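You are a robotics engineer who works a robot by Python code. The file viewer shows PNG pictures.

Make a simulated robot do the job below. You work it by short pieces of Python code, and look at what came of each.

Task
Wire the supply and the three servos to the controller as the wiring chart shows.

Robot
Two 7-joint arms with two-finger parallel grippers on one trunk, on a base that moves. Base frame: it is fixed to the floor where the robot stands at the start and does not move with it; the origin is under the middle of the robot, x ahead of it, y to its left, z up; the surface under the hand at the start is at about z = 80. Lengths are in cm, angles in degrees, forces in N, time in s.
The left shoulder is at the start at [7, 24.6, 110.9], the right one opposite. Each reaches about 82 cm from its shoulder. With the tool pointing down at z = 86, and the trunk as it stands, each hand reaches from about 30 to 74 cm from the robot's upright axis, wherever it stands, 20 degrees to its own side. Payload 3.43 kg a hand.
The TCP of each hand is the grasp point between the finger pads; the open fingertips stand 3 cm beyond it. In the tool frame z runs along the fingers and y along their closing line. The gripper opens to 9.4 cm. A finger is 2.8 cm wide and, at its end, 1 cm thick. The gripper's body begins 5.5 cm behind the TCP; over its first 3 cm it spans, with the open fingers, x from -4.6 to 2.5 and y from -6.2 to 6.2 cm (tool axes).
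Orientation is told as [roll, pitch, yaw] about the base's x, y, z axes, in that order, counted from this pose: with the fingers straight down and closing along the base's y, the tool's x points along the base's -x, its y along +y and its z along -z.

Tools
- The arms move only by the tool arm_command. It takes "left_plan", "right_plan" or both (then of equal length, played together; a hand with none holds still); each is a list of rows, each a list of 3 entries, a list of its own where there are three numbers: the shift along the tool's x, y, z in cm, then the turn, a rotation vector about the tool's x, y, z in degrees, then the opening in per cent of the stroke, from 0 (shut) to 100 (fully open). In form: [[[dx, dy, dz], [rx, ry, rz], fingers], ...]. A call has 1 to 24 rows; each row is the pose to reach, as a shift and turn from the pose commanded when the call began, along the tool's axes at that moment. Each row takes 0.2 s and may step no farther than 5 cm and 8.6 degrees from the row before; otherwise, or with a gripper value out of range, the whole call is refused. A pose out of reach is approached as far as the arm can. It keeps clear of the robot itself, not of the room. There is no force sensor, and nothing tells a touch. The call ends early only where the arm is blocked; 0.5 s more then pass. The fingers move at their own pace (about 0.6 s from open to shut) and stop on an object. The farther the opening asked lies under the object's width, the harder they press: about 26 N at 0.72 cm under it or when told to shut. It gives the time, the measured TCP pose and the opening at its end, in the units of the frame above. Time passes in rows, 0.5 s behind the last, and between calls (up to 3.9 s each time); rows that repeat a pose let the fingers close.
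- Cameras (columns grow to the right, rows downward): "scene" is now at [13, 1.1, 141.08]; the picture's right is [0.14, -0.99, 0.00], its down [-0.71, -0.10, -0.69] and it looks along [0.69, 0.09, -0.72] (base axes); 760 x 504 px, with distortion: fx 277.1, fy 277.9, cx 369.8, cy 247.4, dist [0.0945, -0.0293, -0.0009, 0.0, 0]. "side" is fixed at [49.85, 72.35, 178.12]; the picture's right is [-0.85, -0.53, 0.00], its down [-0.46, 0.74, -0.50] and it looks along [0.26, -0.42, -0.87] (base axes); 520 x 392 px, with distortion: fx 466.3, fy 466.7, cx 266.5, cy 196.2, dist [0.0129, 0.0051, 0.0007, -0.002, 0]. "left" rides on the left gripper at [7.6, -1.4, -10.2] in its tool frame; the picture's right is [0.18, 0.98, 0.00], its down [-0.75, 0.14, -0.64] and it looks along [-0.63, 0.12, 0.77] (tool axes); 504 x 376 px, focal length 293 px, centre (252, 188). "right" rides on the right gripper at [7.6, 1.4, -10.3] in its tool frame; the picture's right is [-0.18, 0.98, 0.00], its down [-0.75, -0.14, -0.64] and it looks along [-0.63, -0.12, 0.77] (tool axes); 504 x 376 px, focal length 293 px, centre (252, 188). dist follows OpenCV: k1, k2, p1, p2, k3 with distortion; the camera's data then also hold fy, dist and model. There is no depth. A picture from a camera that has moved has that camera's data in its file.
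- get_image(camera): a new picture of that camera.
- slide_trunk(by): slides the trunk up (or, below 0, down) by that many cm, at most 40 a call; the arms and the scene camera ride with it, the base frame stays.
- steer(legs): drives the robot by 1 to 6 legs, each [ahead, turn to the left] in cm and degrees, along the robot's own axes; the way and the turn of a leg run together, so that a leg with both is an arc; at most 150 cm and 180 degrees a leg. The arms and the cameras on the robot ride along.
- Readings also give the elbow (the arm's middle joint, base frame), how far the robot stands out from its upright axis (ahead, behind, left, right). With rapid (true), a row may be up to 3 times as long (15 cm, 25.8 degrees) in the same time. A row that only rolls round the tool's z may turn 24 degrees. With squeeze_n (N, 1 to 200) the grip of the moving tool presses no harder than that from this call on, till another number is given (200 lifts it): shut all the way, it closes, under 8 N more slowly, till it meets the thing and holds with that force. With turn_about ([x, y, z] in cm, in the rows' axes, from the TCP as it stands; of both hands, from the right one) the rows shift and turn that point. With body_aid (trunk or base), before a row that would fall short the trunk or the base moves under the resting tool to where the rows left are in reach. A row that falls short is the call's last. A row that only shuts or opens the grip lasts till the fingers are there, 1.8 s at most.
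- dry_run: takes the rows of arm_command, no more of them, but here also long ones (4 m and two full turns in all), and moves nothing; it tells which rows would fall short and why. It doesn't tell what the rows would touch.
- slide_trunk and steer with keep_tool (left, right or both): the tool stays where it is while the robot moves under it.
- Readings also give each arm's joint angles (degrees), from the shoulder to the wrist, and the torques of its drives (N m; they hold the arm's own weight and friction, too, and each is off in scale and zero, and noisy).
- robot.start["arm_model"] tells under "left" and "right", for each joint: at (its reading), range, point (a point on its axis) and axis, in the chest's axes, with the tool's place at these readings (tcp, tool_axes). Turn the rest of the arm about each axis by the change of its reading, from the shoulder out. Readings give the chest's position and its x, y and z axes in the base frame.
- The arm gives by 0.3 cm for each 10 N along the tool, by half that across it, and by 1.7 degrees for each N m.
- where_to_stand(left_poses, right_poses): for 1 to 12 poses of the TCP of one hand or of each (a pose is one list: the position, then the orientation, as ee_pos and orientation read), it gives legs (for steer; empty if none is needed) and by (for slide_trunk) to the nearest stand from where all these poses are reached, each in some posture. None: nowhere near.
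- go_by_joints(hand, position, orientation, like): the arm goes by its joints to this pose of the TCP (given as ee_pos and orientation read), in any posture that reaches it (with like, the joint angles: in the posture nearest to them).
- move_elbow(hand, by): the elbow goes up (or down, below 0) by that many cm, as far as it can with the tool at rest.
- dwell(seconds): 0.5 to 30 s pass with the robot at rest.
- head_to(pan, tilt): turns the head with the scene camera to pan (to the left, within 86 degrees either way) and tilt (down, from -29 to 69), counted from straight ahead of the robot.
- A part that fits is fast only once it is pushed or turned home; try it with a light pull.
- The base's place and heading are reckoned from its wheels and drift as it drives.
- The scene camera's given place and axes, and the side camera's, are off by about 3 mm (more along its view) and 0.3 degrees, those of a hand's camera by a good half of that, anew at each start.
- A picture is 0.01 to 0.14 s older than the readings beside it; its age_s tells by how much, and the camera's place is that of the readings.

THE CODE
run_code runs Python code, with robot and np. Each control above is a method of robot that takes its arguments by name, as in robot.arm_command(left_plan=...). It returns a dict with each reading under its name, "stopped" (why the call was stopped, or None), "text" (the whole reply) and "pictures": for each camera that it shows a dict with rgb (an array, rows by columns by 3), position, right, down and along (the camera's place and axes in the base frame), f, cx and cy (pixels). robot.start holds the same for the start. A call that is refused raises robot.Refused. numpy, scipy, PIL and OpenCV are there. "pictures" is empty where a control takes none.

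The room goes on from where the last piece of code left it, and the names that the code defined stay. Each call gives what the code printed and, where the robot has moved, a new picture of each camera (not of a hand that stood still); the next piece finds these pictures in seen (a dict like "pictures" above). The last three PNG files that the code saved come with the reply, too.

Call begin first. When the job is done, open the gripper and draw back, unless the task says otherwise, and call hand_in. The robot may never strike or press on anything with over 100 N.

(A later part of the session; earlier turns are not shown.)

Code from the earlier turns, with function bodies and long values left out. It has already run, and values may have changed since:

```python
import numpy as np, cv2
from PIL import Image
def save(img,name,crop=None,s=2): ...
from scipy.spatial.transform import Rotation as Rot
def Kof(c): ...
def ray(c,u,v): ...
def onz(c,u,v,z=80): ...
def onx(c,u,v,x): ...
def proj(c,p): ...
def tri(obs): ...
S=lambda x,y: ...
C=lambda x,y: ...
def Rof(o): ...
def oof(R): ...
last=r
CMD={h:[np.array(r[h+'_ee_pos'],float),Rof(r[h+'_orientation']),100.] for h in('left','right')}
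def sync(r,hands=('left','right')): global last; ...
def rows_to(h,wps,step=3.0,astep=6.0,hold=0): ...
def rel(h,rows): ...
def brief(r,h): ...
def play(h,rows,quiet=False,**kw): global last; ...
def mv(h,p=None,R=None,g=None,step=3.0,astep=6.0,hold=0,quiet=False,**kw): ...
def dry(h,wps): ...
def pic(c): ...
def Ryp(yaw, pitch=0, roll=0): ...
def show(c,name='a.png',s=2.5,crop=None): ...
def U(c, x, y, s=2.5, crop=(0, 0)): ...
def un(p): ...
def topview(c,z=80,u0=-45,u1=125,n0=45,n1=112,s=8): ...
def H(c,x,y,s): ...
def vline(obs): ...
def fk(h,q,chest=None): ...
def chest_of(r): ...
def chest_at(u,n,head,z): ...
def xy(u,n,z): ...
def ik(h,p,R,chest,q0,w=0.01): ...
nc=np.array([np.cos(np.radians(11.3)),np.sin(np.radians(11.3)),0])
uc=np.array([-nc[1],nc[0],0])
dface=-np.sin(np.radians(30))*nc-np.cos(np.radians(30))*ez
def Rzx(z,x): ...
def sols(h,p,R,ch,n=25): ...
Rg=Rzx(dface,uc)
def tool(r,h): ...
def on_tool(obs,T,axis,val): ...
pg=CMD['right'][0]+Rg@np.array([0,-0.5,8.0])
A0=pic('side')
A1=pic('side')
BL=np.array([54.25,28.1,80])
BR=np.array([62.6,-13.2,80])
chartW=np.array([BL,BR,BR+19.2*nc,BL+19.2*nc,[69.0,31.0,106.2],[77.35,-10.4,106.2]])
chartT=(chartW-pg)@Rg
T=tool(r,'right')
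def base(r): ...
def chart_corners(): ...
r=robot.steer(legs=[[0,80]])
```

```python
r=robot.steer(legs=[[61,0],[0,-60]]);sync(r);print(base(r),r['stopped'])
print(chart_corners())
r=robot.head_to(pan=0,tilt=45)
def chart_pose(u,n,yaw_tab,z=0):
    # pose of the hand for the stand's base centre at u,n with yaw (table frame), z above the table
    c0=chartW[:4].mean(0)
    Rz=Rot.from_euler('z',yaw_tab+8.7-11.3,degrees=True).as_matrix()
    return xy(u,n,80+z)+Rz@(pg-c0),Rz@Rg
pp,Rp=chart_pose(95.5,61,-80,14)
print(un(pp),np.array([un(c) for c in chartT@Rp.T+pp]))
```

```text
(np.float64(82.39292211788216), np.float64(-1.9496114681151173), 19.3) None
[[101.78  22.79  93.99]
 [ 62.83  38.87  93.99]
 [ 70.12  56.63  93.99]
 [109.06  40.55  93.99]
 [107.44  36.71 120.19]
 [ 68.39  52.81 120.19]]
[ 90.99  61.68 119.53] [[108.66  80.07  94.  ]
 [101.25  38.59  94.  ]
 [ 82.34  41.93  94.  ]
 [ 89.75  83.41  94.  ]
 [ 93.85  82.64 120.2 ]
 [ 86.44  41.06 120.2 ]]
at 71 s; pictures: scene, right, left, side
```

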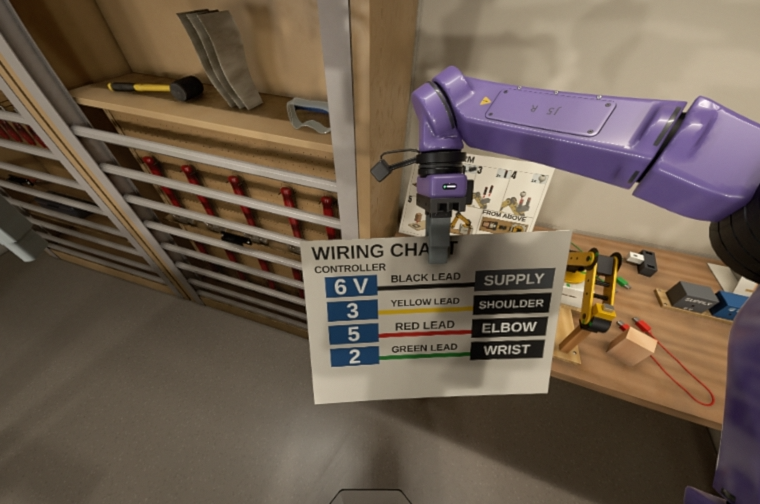

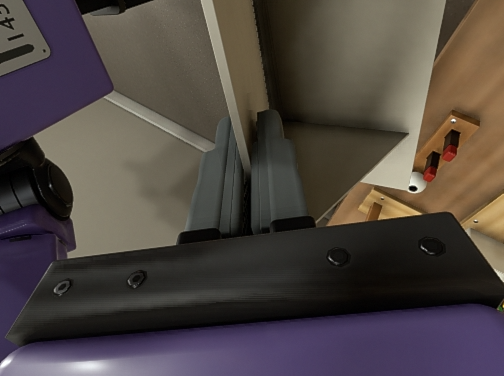

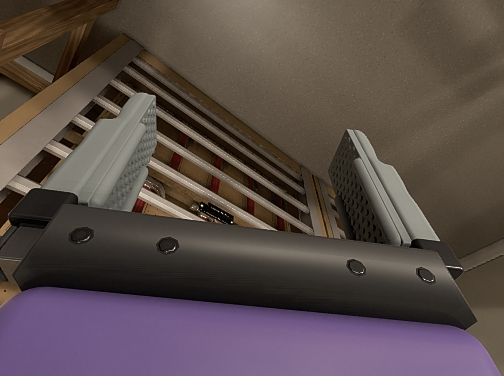

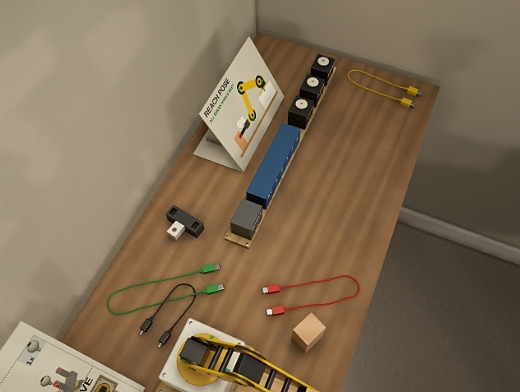

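```python
cc=chart_corners()[:4].mean(0);y0=oof(CMD['right'][1])[2]+78.7+11.3-8.7;print(cc,y0)
wps=[]
p1,R1=chart_pose(90,46,y0,14);wps.append((p1,R1,None))
for t in np.linspace(0,1,9)[1:]:
    p1,R1=chart_pose(90+2*t,46+2*t,y0+(-80-y0)*t,14);wps.append((p1,R1,None))
print(dry('right',wps)['text'])
r=play('right',rows_to('right',wps,2,4.5))
print(chart_corners())
```

```text
[85.95 39.71 93.99] 22.299999999999997
every row is in reach
right t 78.7 pos [34.83, 93.65, 119.54] ori [-30.2, -0.2, -161.1] gap 0.7 elbow [28.06, 53.19, 131.2] q [126.1, 50.3, 72.5, 102.8, 106.3, 83.0, 33.4] stopped None
[[105.16  67.07  94.  ]
 [ 97.75  25.59  94.  ]
 [ 78.84  28.93  94.  ]
 [ 86.25  70.41  94.  ]
 [ 90.35  69.64 120.2 ]
 [ 82.94  28.06 120.2 ]]
at 79 s; pictures: scene, right, side
```

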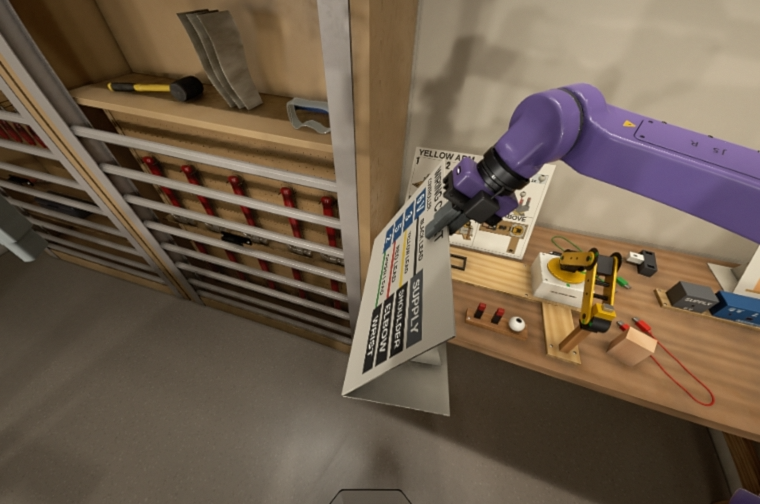

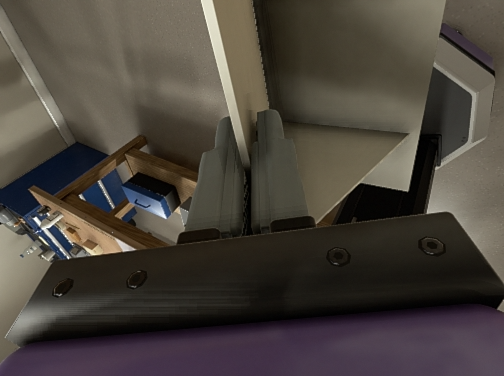

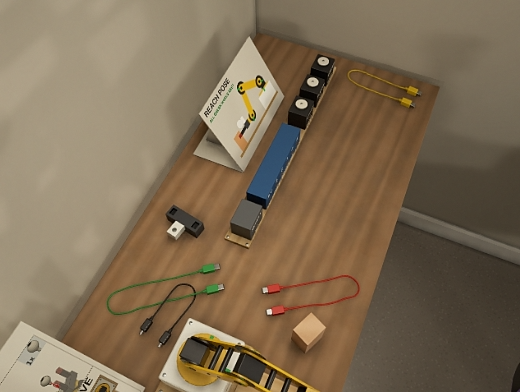

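```python
s3=seen['scene']
im=s3['rgb'].copy();S_=4;x0,y0_=420,220
big=cv2.resize(im[y0_:400,x0:760],None,fx=S_,fy=S_,interpolation=cv2.INTER_CUBIC)
for p in ([47.52,81.41,86.69],[75.97,36.39,86.44],[75.2,38.03,81.21],[45.83,64.15,80],[45.27,83.9,80],[66.24,43.35,80.6]):
    u,v=proj(s3,p);cv2.circle(big,(int((u-x0+.5)*S_),int((v-y0_+.5)*S_)),4,(0,255,255),1)
Image.fromarray(big).save('b.png')
print(dry('left',[(xy(117,42,120),Ryp(0,0),None)])['text'])
r=mv('left',xy(117,42,120),Ryp(0,0))
L5=pic('left');show(L5,'a.png',2)
```

```text
left hand would fall short: row 1 (row 1: the arm would meet the robot's body; short by 26.0 cm and 31.0 degrees; another posture of the arm reaches the last pose; with body_aid the robot looks for a place from which the rows are in reach)
left t 79.9 pos [2.09, 134.25, 126.73] ori [0.1, 0.0, 30.9] gap 9.38 elbow [-9.02, 102.5, 146.86] q [169.3, -20.2, -42.5, 102.7, 53.2, -100.3, -10.4] stopped None
at 80 s; pictures: scene, left, side, b.png, a.png
```

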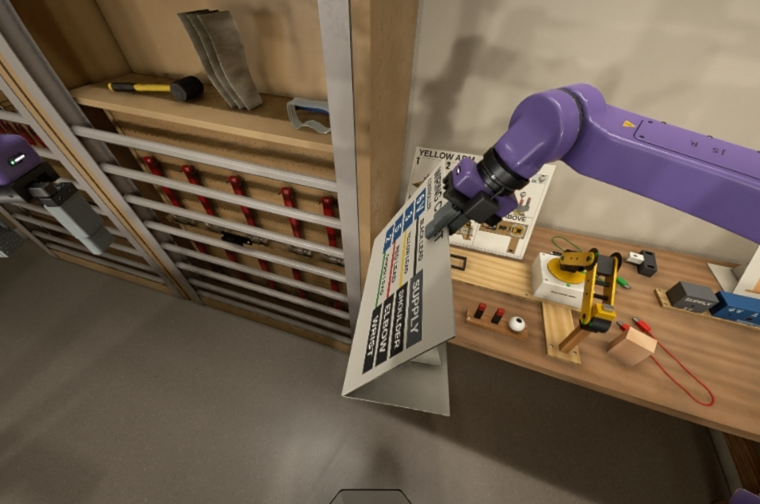

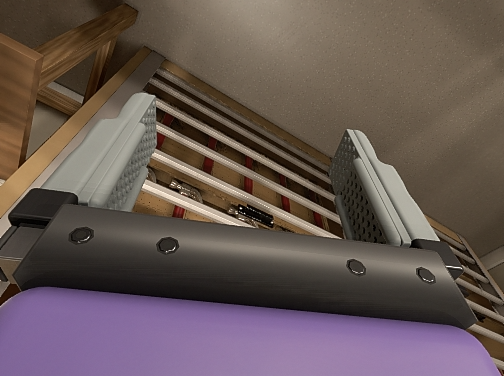

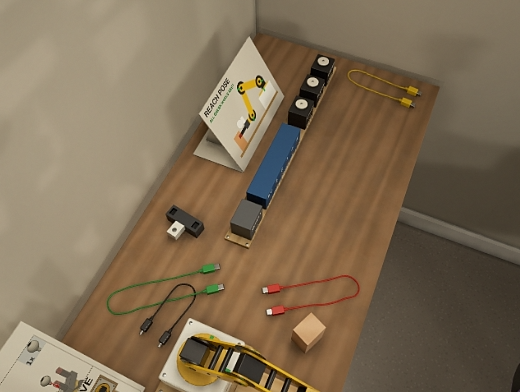

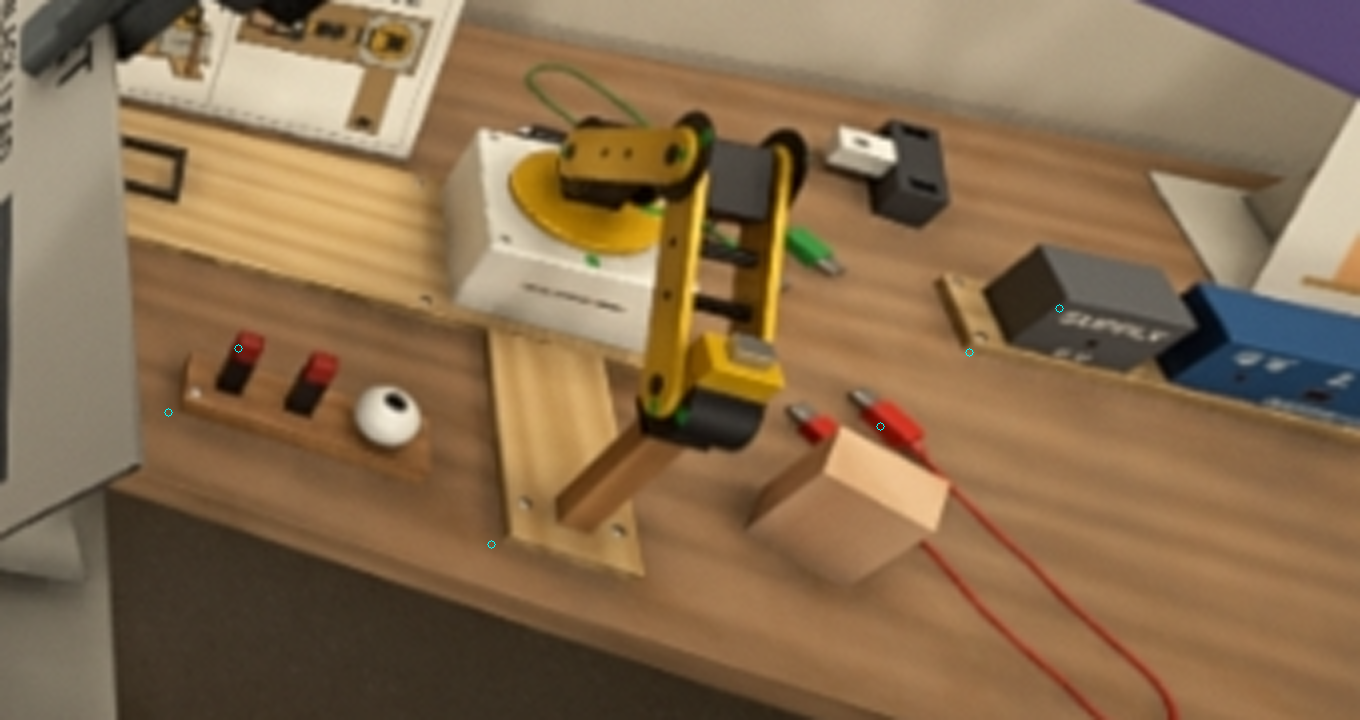

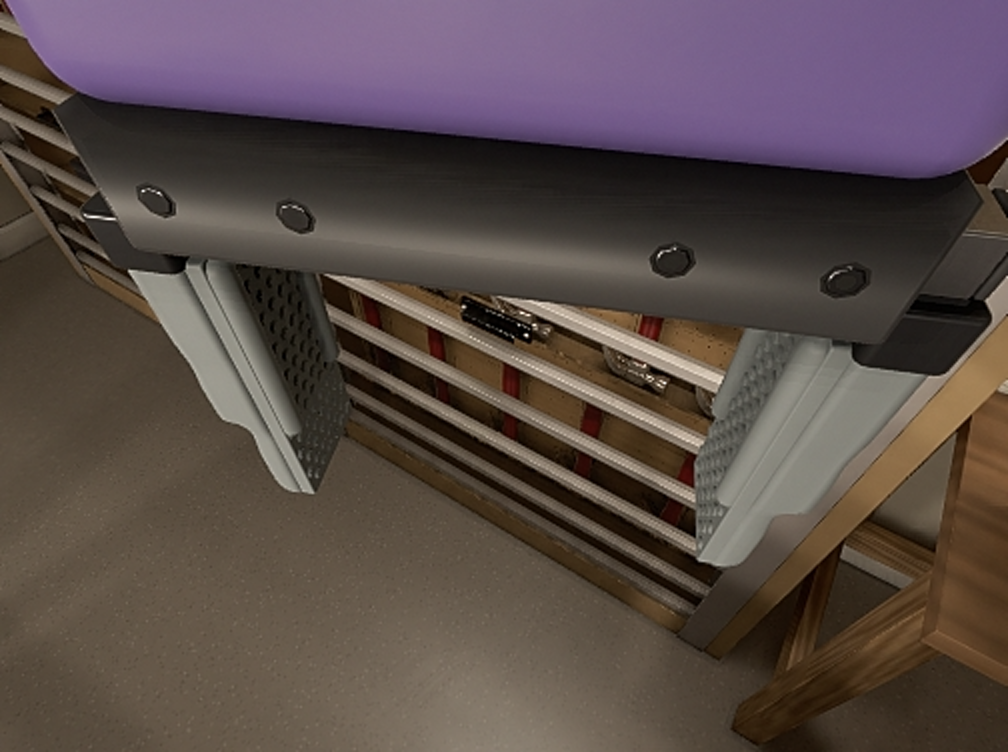

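```python
print(last['text']);sync(last,['left'])
def play(h,rows,quiet=False,tol=1.0,**kw):
    global last
    for i in range(0,len(rows),24):
        ch=rows[i:i+24]
        r=robot.arm_command(**{h+'_plan':rel(h,ch)},**kw); last=r
        err=np.linalg.norm(np.array(r[h+'_ee_pos'])-ch[-1][0]);aerr=np.degrees(Rot.from_matrix(Rof(r[h+'_orientation']).T@ch[-1][1]).magnitude())
        if r['stopped'] or err>tol or aerr>4 or 'short' in r['text']:
            print('STOPPED/SHORT',err,aerr,r['text']); sync(r,[h]); CMD[h][2]=ch[-1][2]; raise RuntimeError('stopped')
        CMD[h]=[ch[-1][0].copy(),ch[-1][1].copy(),ch[-1][2]]
    if not quiet: brief(r,h)
    return r
print(un(onz(*U(L5,718,658,2),0)),un(onz(*U(L5,921,641,2),80)),un(onz(*U(L5,972,412,2),80)))
o,d=ray(*U(L5,1006,372,2));
print(un(vline([U(L5,960,425,2),H(s3,357,200,1)])))
Z=lambda x,y:(s3,420+(x+.5)/4-.5,220+(y+.5)/4-.5)
print(un(onz(*Z(182,411))),un(onz(*Z(509,538))),un(onz(*Z(130,236))),un(onz(*Z(410,160))))
```

```text
t: 79.9
left_ee_pos: [2.09, 134.25, 126.73]
left_orientation: [0.1, 0.0, 30.9]
left_finger_gap: 9.38
left_joint angles: [169.3, -20.2, -42.5, 102.7, 53.2, -100.3, -10.4]
left_joint torques: [7.77, -0.81, -2.65, -6.46, 0.1, -0.03, -0.09]
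left_elbow: [-9.02, 102.5, 146.86]
left hand out of reach, approached as far as the arm can: row 3 (row 3: the arm would meet the robot's body; short by 2.8 cm and 3.0 degrees)
right_ee_pos: [34.8, 93.75, 119.58]
right_orientation: [-30.2, -0.2, -161.1]
right_finger_gap: 0.7
right_joint angles: [126.1, 50.3, 72.5, 102.8, 106.3, 83.0, 33.3]
right_joint torques: [16.17, -1.27, 8.43, -3.74, 0.37, -0.51, 0.34]
right_elbow: [28.06, 53.19, 131.2]
left joints allow a turn about the tool's z of: [160.0, 0.0]
trunk travel left (down, up): [-77.9, 6.1]
robot x, y, heading: [-14.4, 81.15, 28.0]
stands out: [58.3, 27.2, 45.5, 52.5]
chest position: [-14.15, 81.4, 119.96]
chest axes: [[0.8835, 0.4685, -0.0001], [-0.4685, 0.8835, -0.0004], [-0.0001, 0.0004, 1.0]]
head pan, tilt: [0.0, 45.1]
[107.89  70.42   0.  ] [104.51  50.09  80.  ] [103.45  81.82  80.  ]
[109.45  65.56   0.  ]
[75.16 57.84 80.  ] [55.43 55.82 80.  ] [80.47 72.25 80.  ] [59.86 88.17 80.  ]
at 80 s; pictures: none, as the robot has not moved
```

```python
def go(h,p,R=None,g=None,**kw):
    rows=rows_to(h,[(p,R,g)],kw.get('step',3.0),kw.get('astep',6.0))
    k=int(np.ceil(len(rows)/24));sub=rows[::-1][::k][::-1]
    d=robot.dry_run(**{h+'_plan':rel(h,sub)})
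    if 'every row is in reach' not in d['text']:
        print('DRY:',d['text']);raise RuntimeError('unreachable')
    return mv(h,p,R,g,**kw)
r=go('left',xy(130,46,118),Ryp(0,0))
r=go('left',xy(120,50,116),Ryp(-10,0))
L5=pic('left');show(L5,'a.png',2)
```

```text
left t 82.3 pos [25.97, 135.44, 118.05] ori [0.1, -0.2, 0.0] gap 9.38 elbow [0.61, 113.57, 139.55] q [138.5, -8.9, -22.5, 62.2, 50.9, -96.9, -13.9] stopped None
left t 83.8 pos [31.3, 126.11, 116.09] ori [-0.1, -0.2, -10.2] gap 9.38 elbow [1.55, 110.8, 139.43] q [139.4, -12.6, -7.5, 62.7, 42.6, -92.6, -11.2] stopped None
at 84 s; pictures: scene, left, side, a.png
```

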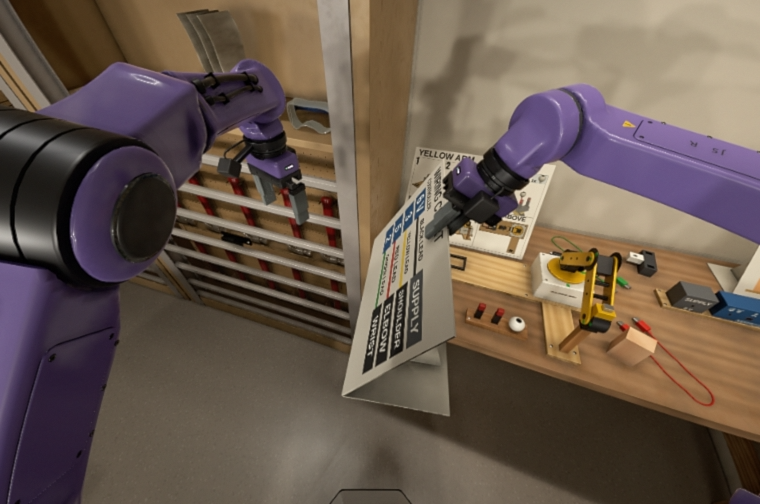

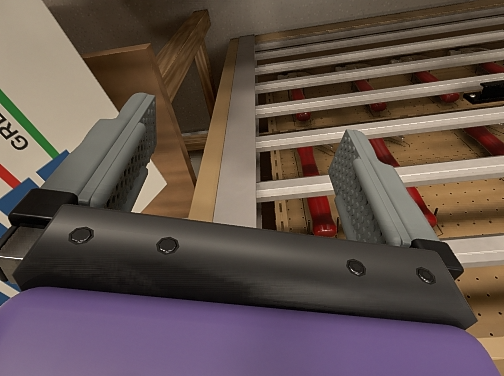

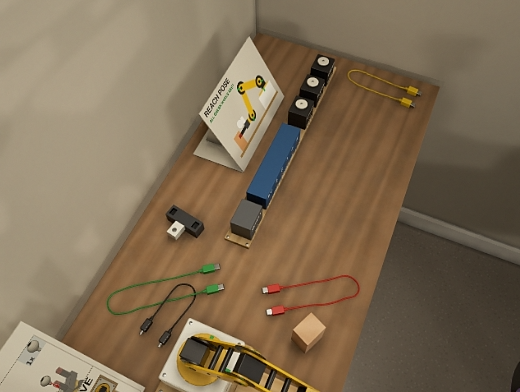

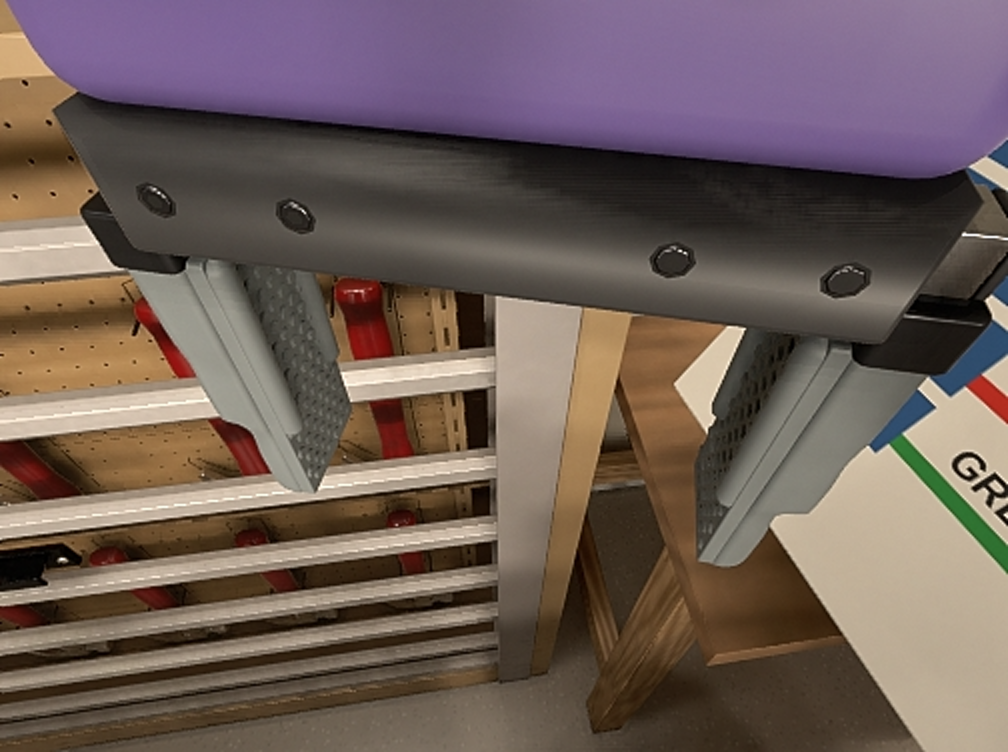

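```python
print('tbl corner',un(onz(*U(L5,708,665,2),80)),un(onz(*U(L5,619,385,2),80)))
print('cab base',un(onz(*U(L5,550,672,2),0)),un(onz(*U(L5,531,675,2),0)))
print('cab edge',un(vline([U(L5,628,330,2),H(s3,370,200,1)])),un(vline([U(L5,581,310,2),H(s3,357,200,1)])))
print('chart corner',un(onz(*U(L5,674,385,2),94.2)),chart_corners()[0])
save(seen['scene']['rgb'],'a.png',(300,100,460,360),5)
```

```text
tbl corner [104.56  51.27  80.  ] [103.94  77.75  80.  ]
cab base [107.32  70.16   0.  ] [111.13  70.15   0.  ]
cab edge [107.69  70.7    0.  ] [111.52  70.58   0.  ]
chart corner [105.36  66.3   94.2 ] [105.16  67.07  94.  ]
at 84 s; pictures: a.png
```

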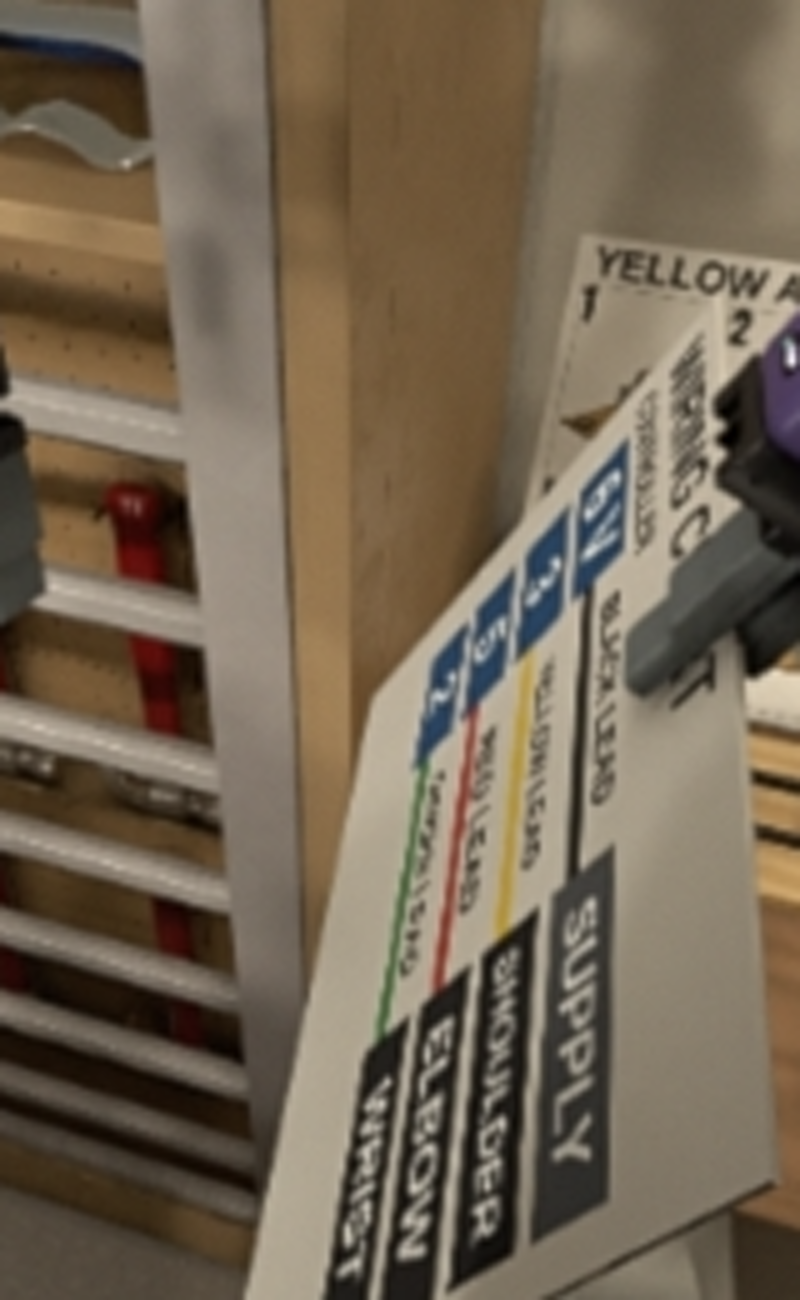

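```python
p1,R1=chart_pose(94.5,47.5,-90.5,13)
r=go('right',p1,R1,step=1.5,astep=3)
p1,R1=chart_pose(95.5,61,-90.5,10)
r=go('right',p1,R1,step=1.5,astep=3)
p1,R1=chart_pose(96,61,-90.5,4)
r=go('right',p1,R1,step=1.5,astep=3)
print(chart_corners())
L5=pic('left');show(L5,'a.png',2)
s4=pic('scene');save(s4['rgb'],'b.png',(320,160,560,400),4)
```

```text
right t 85.0 pos [33.01, 95.78, 118.34] ori [-29.9, -0.2, -171.5] gap 0.7 elbow [28.28, 53.43, 131.87] q [127.0, 48.4, 71.8, 107.8, 102.9, 75.4, 52.6] stopped None
right t 87.5 pos [46.34, 99.06, 115.5] ori [-29.9, -0.1, -171.7] gap 0.7 elbow [30.97, 60.59, 129.88] q [116.0, 35.9, 70.3, 75.9, 106.1, 79.2, 30.5] stopped None
right t 89.0 pos [46.27, 99.6, 109.52] ori [-29.9, -0.1, -171.7] gap 0.7 elbow [31.66, 60.22, 127.62] q [110.5, 36.8, 69.4, 79.0, 105.3, 71.4, 33.2] stopped None
[[105.46  82.15  84.  ]
 [105.74  40.02  84.  ]
 [ 86.54  39.85  84.  ]
 [ 86.26  81.98  84.  ]
 [ 90.43  81.97 110.2 ]
 [ 90.72  39.74 110.2 ]]
at 89 s; pictures: scene, right, side, a.png, b.png
```

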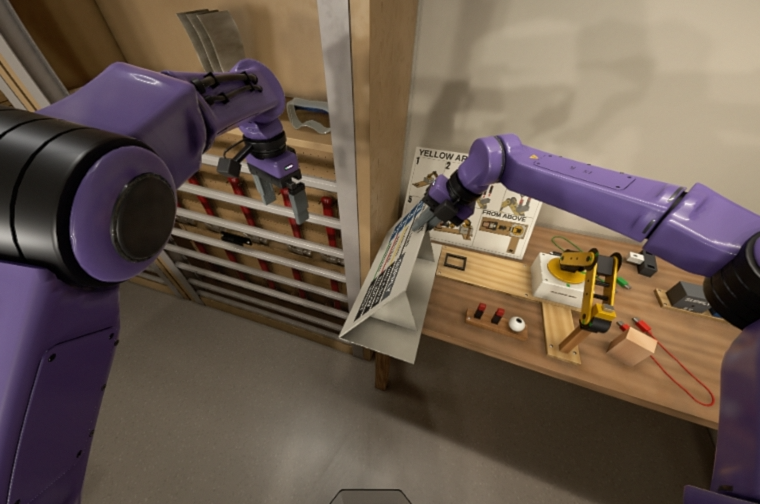

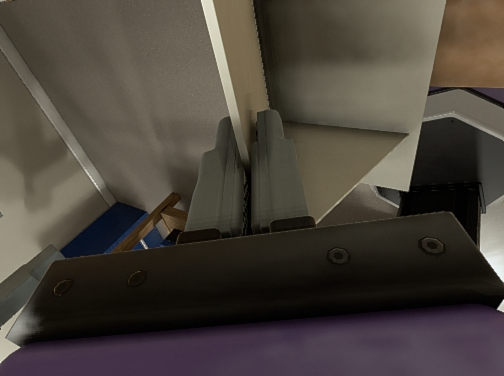

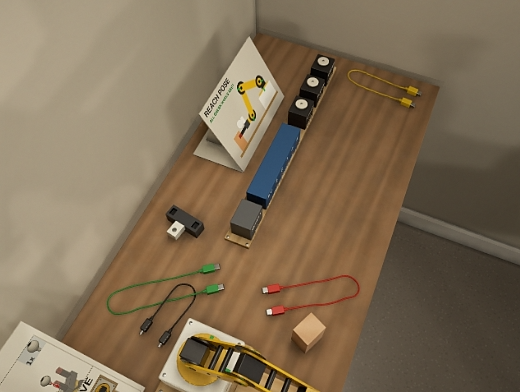

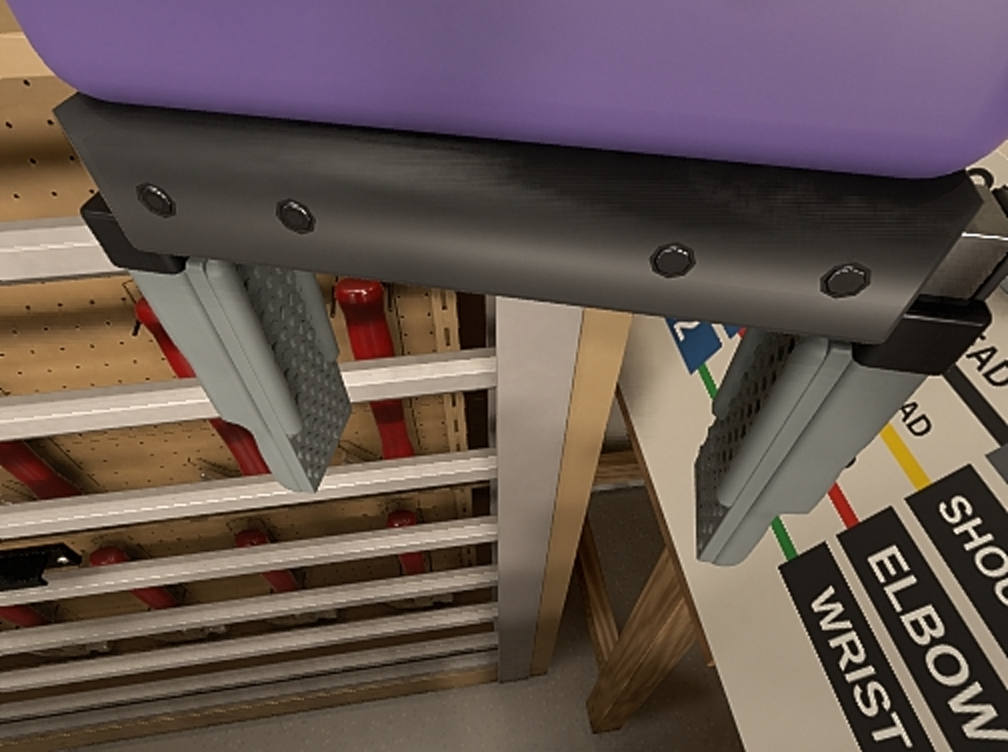

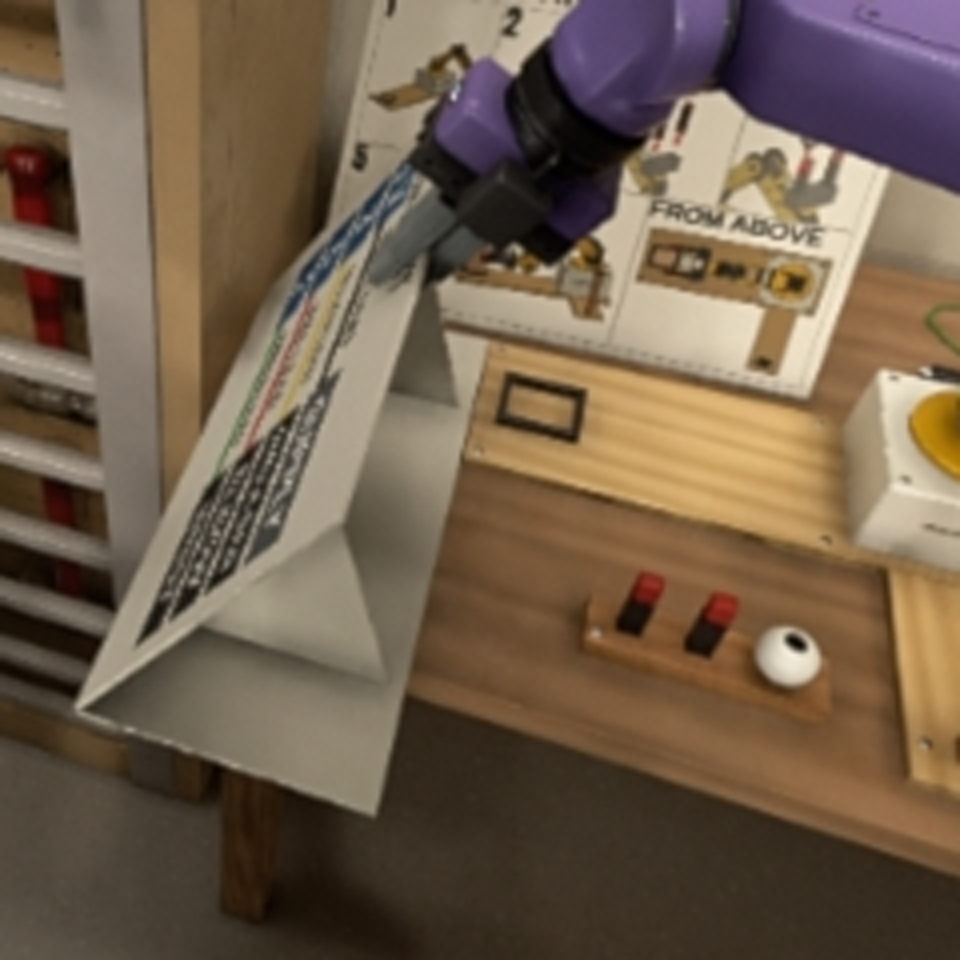

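```python
p1,R1=chart_pose(96.5,62,-90.5,2)
r=go('right',p1,R1,step=1,astep=3)
p1,R1=chart_pose(96.5,62,-90.5,0.0)
r=go('right',p1,R1,step=0.4,astep=3);print(r['right_joint torques'])
park=(p1.copy(),R1.copy());park_base=last['robot x, y, heading']
r=mv('right',None,None,16,hold=3);print(r['right_joint torques'])
s4=pic('scene');save(s4['rgb'],'b.png',(320,160,560,400),4)
```

```text
right t 90.1 pos [47.24, 100.13, 107.31] ori [-29.9, -0.1, -171.6] gap 0.7 elbow [31.93, 61.5, 126.53] q [107.6, 34.9, 69.4, 75.6, 105.7, 70.0, 31.6] stopped None
right t 91.6 pos [47.12, 99.98, 105.45] ori [-30.0, 0.2, -171.8] gap 0.71 elbow [31.8, 61.49, 125.8] q [105.8, 35.4, 69.1, 76.4, 105.4, 67.3, 32.3] stopped None
[19.68, 0.45, 7.92, -2.07, 0.48, -0.19, 0.33]
right t 92.5 pos [47.1, 100.03, 105.42] ori [-29.9, 0.0, -171.8] gap 1.52 elbow [32.28, 61.23, 126.15] q [105.8, 35.2, 69.1, 76.2, 105.5, 67.7, 32.2] stopped None
[19.32, 0.66, 7.48, -2.37, 0.13, -0.18, 0.21]
at 93 s; pictures: scene, right, side, b.png
```

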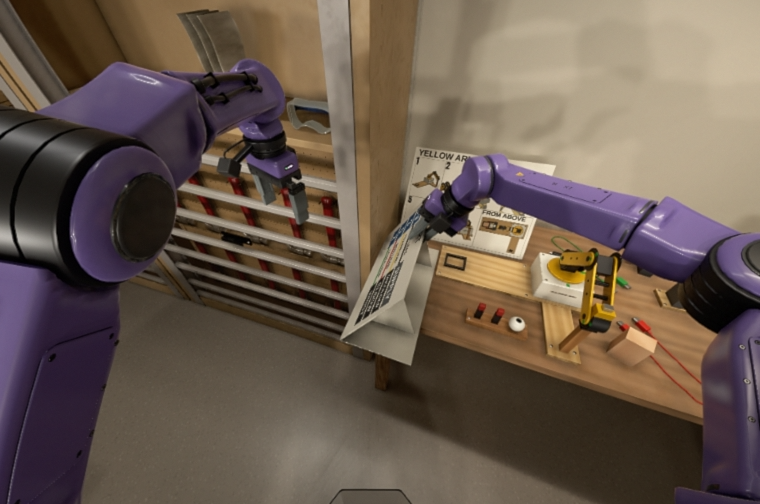

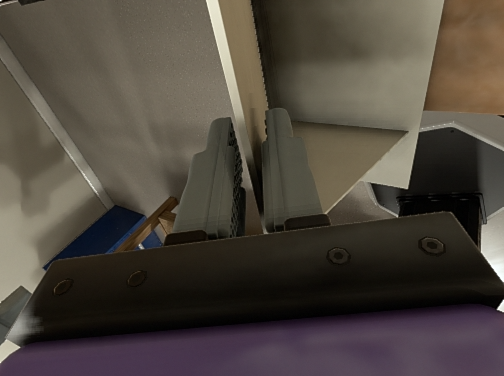

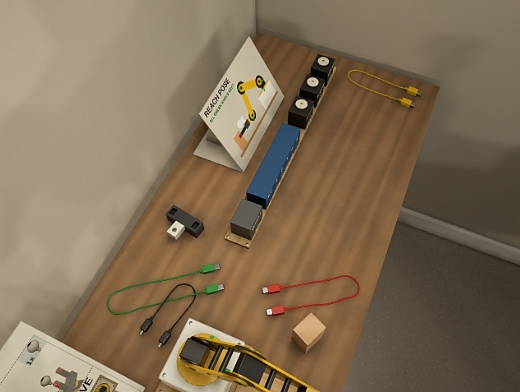

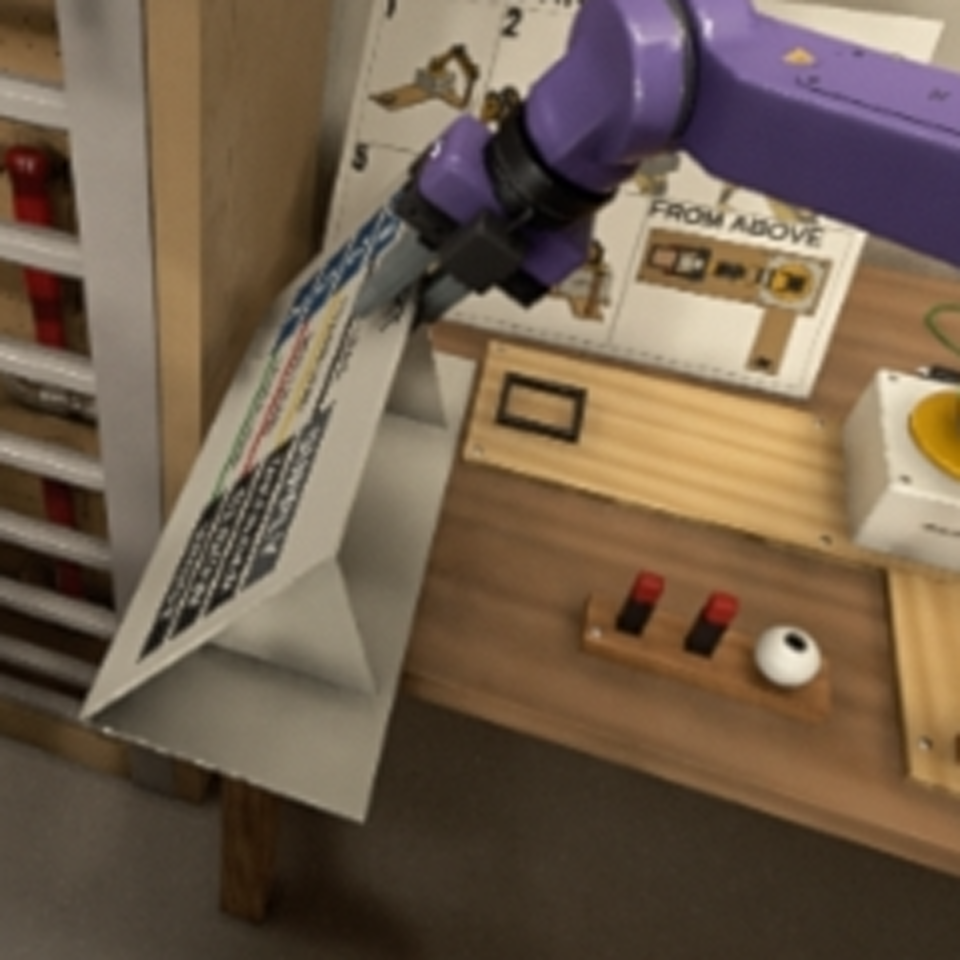

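```python
r=mv('right',None,None,50,hold=2)
p,R,_=CMD['right']
r=mv('right',p-11*R[:,2],step=1.5)
r=go('right',CMD['right'][0]+[0,0,5])
s4=pic('scene');save(s4['rgb'],'b.png',(320,160,560,400),3)
r=robot.steer(legs=[[-12,0],[0,-25]]);sync(r);print(base(r),r['stopped'])
ch=chest_of(r)
for h,p in(('right',xy(62,36,118)),('left',xy(106,32,118))):
    print(h,r[h+'_ee_pos'],un(r[h+'_ee_pos']))
    for m,q,e in sols(h,p,Ryp(8.7,0),ch,20)[:8]: print('  ',round(m),q.round(0),un(e).round(0))
```

```text
right t 93.5 pos [47.25, 100.03, 105.34] ori [-29.9, -0.1, -171.8] gap 4.7 elbow [31.96, 61.85, 126.05] q [105.7, 35.1, 69.1, 76.1, 105.5, 67.7, 32.1] stopped None
right t 95.7 pos [47.75, 94.66, 114.83] ori [-29.9, 0.0, -171.8] gap 4.7 elbow [30.71, 57.0, 129.53] q [116.5, 42.5, 69.4, 78.8, 105.1, 80.8, 26.5] stopped None
right t 96.8 pos [47.89, 94.55, 120.09] ori [-29.9, -0.1, -171.8] gap 4.7 elbow [30.09, 58.35, 131.41] q [120.7, 39.8, 70.2, 73.8, 105.3, 88.0, 23.8] stopped None
(np.float64(78.84412370658178), np.float64(-13.003594000937936), -5.199999999999999) None
right [37.27, 62.14, 120.03] [ 55.79  46.24 120.03]
   46 [ 124.   32.   73.   90.  -24. -114.   87.] [ 38.  12. 134.]
   38 [ 132.   29.   64.   90.  -21. -106.   80.] [ 39.  11. 137.]
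   33 [ 137.   27.   57.   90.  -18. -102.   75.] [ 41.  10. 138.]
   26 [144.  21.  46.  90. -11. -94.  66.] [ 43.   9. 141.]
   19 [151.  14.  36.  90.  -3. -88.  57.] [ 46.   7. 144.]
   16 [154.   9.  30.  90.   4. -86.  51.] [ 49.   6. 145.]
   14 [156.   6.  26.  90.   8. -84.  47.] [ 50.   6. 145.]
   2 [ 143.   22.   48.   90.  110.   96. -170.] [ 43.   9. 141.]
left [35.1, 97.58, 116.13] [ 91.15  49.46 116.13]
   28 [ 124.   71.   81.  112.  -19. -136.  100.] [128.   9. 126.]
   25 [ 118.   72.   87.  112.  -19. -139.  102.] [128.   9. 126.]
   24 [ 146.   68.   55.  112.  -22. -125.   89.] [127.   7. 130.]
   0 [108.  71.  98. 112.  49. 145. 172.] [128.  10. 124.]
   0 [ 86.  68. 123. 112.  27. 164. 157.] [127.  11. 121.]
   0 [ 170.   54.   25.  112.  -20. -105.   70.] [124.   4. 137.]
   0 [108.  71.  98. 112.  49. 145. 172.] [128.  10. 124.]
   0 [ 170.   54.   25.  112.  -20. -105.   70.] [124.   4. 137.]
at 100 s; pictures: scene, right, left, side, b.png
```

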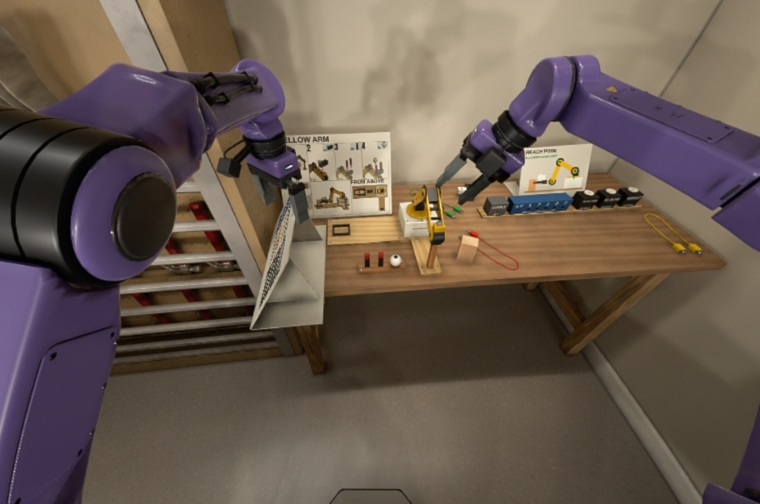

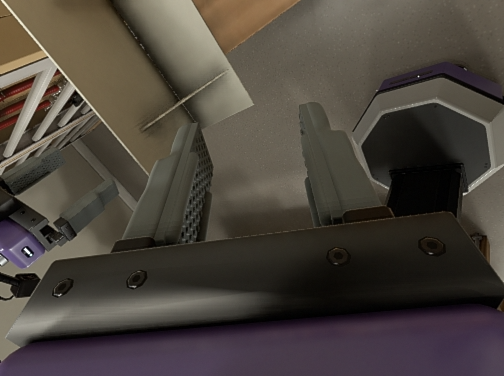

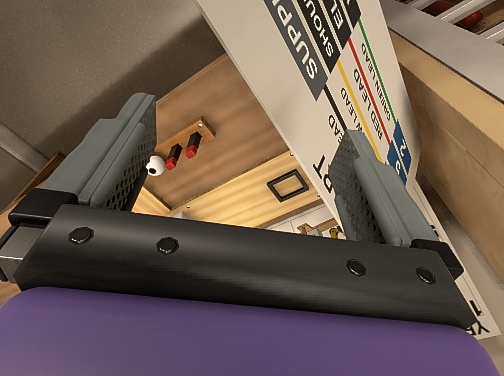

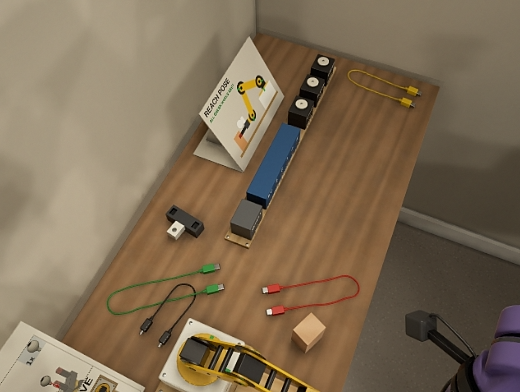

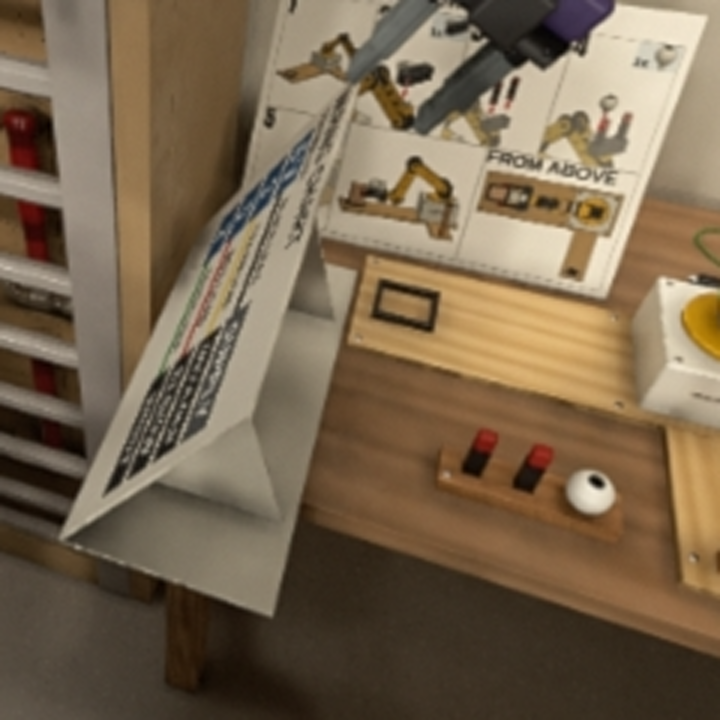

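```python
r=robot.slide_trunk(by=4);sync(r)
r=robot.steer(legs=[[0,-80]]);sync(r);print(base(r),r['stopped'])
ch=chest_of(r)
def gj(h,q):
    t,R,pts=fk(h,q,chest_of(last))
    r=robot.go_by_joints(hand=h,position=t.tolist(),orientation=oof(R).tolist(),like=list(map(float,q)))
    sync(r,[h]);brief(r,h);return r
hd=r['robot x, y, heading'][2]
def rob(x,y,z):
    c,Rc=chest_of(last);p=c+Rc@np.array([x,y,0]);p[2]=z;return p
qr,e=ik('right',rob(52,-22,118),Ryp(hd,0),ch,np.array([132,20,55,85,-21,-100,80.]));print(qr,e)
r=gj('right',qr)
ql,e=ik('left',rob(52,22,118),Ryp(hd,0),ch,np.array([132,20,55,85,-21,-100,80.]));print(ql,e)
r=gj('left',ql)
```

```text
(np.float64(78.64491232101757), np.float64(-13.023961226119294), -85.3) None
[ 135.16   40.47   51.82   94.01  -26.49 -100.63   71.  ] 0.00010745201044570996
right t 109.3 pos [-34.29, 20.12, 117.98] ori [0.1, 0.1, -76.6] gap 4.7 elbow [-59.58, 41.86, 139.52] q [135.9, 40.2, 50.7, 94.2, -26.1, -99.9, 70.2] stopped None
[ 135.28   40.27   51.68   94.    -26.37 -100.49   71.62] 0.00010645930491373382
left t 111.5 pos [8.32, 29.89, 118.12] ori [0.1, -0.1, -76.5] gap 9.38 elbow [21.4, 60.76, 139.56] q [136.0, 39.9, 50.9, 94.0, -26.0, -100.1, 71.4] stopped None
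at 111 s; pictures: scene, right, left, side
```

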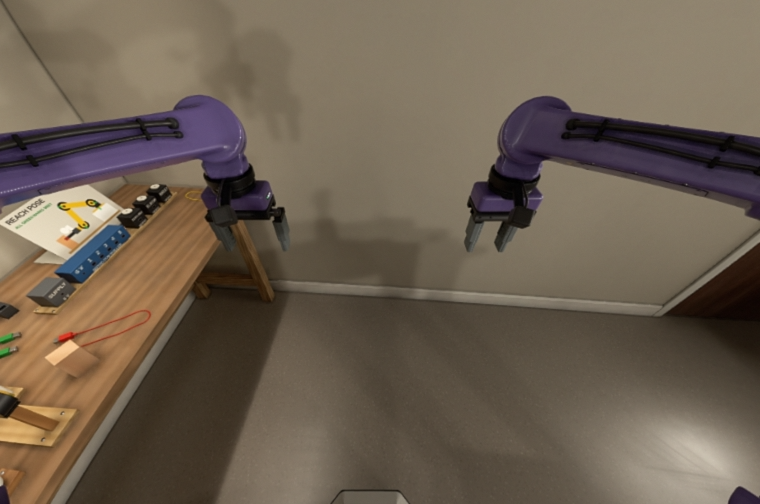

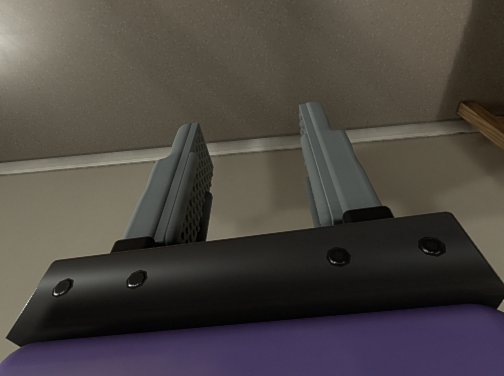

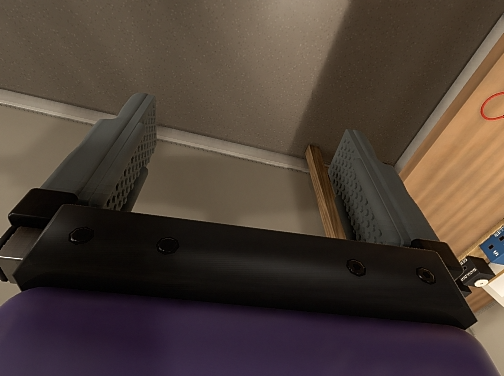

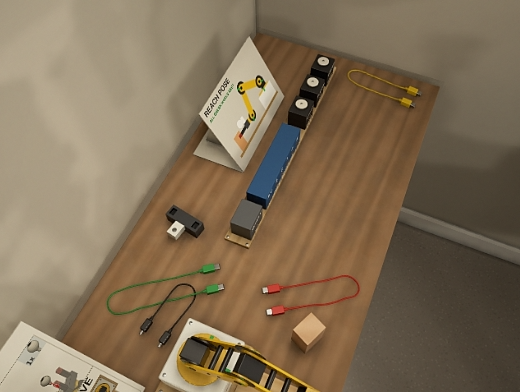

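```python
r=robot.steer(legs=[[0,175],[-65.5,0]]);sync(r);b=base(r);print(b,r['stopped'])
r=robot.steer(legs=[[0,-b[2]]]);sync(r);b=base(r);print(b,r['stopped'])
r=robot.steer(legs=[[27-b[1],0]]);sync(r);b=base(r);print(b,r['stopped'],r['stands out'])
r=robot.head_to(pan=0,tilt=52)
```

```text
(np.float64(14.016401111111733), np.float64(-14.44608597137736), 88.6) None
(np.float64(14.326350808768517), np.float64(-14.752731018496126), 1.0) None
(np.float64(14.714568273929396), np.float64(26.409609624374806), 1.200000000000001) None [57.5, 27.2, 49.3, 49.5]
at 130 s; pictures: scene, right, left, side
```

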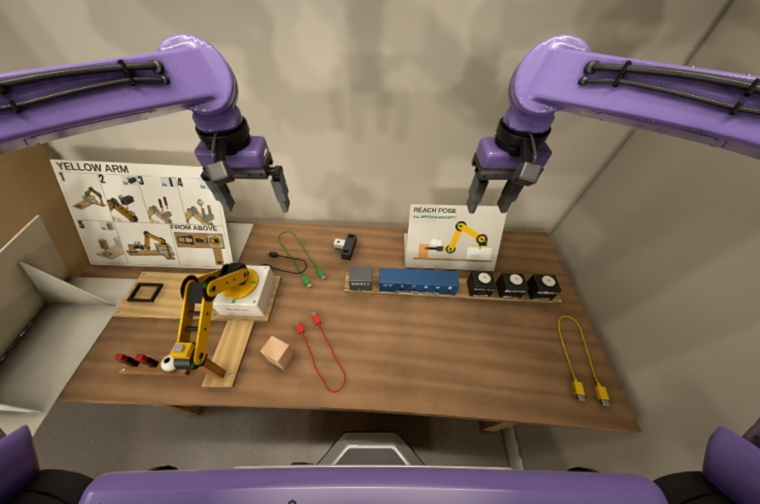

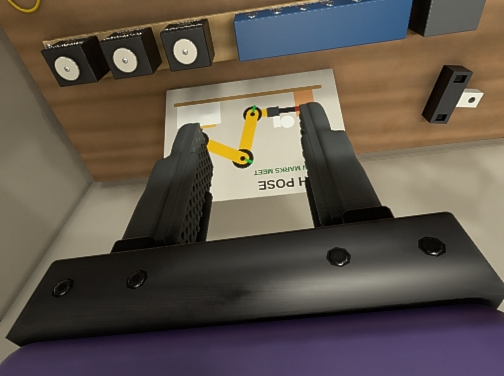

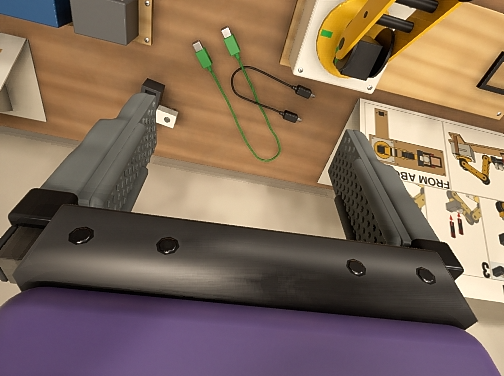

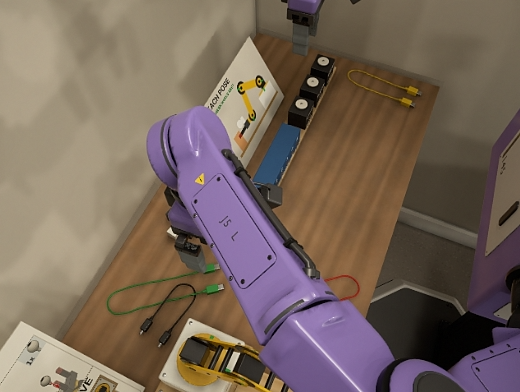

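```python
s5=seen['scene'];Rr=seen['right'];Ll=seen['left']
for p in [(640,430),(60,402),(350,415),(553,229)]: print(p,un(onz(s5,*p)))
print('wall base',un(onz(s5,522,440,0)),un(onz(s5,528,462,0)))
print('board',un(onz(Ll,151,45,81.2)),un(onz(Rr,43,41,81.2)),un(onz(s5,345,291,81.2)),un(onz(s5,561,301,81.2)))
Image.fromarray(topview(s5,u1=70,s=10)).save('a.png')
print(un(last['right_elbow']),un(last['left_elbow']))
```

```text
(640, 430) [-41.91  48.93  80.  ]
(60, 402) [84.24 51.45 80.  ]
(350, 415) [19.73 49.06 80.  ]
(553, 229) [-46.02 106.02  80.  ]
wall base [-51.67  53.33   0.  ] [-51.64  45.92   0.  ]
board [23.9  85.15 81.2 ] [-36.86  77.58  81.2 ] [23.27 79.35 81.2 ] [-37.13  78.05  81.2 ]
[-25.91  52.35 139.69] [ 56.58  50.54 139.54]
at 130 s; pictures: a.png
```

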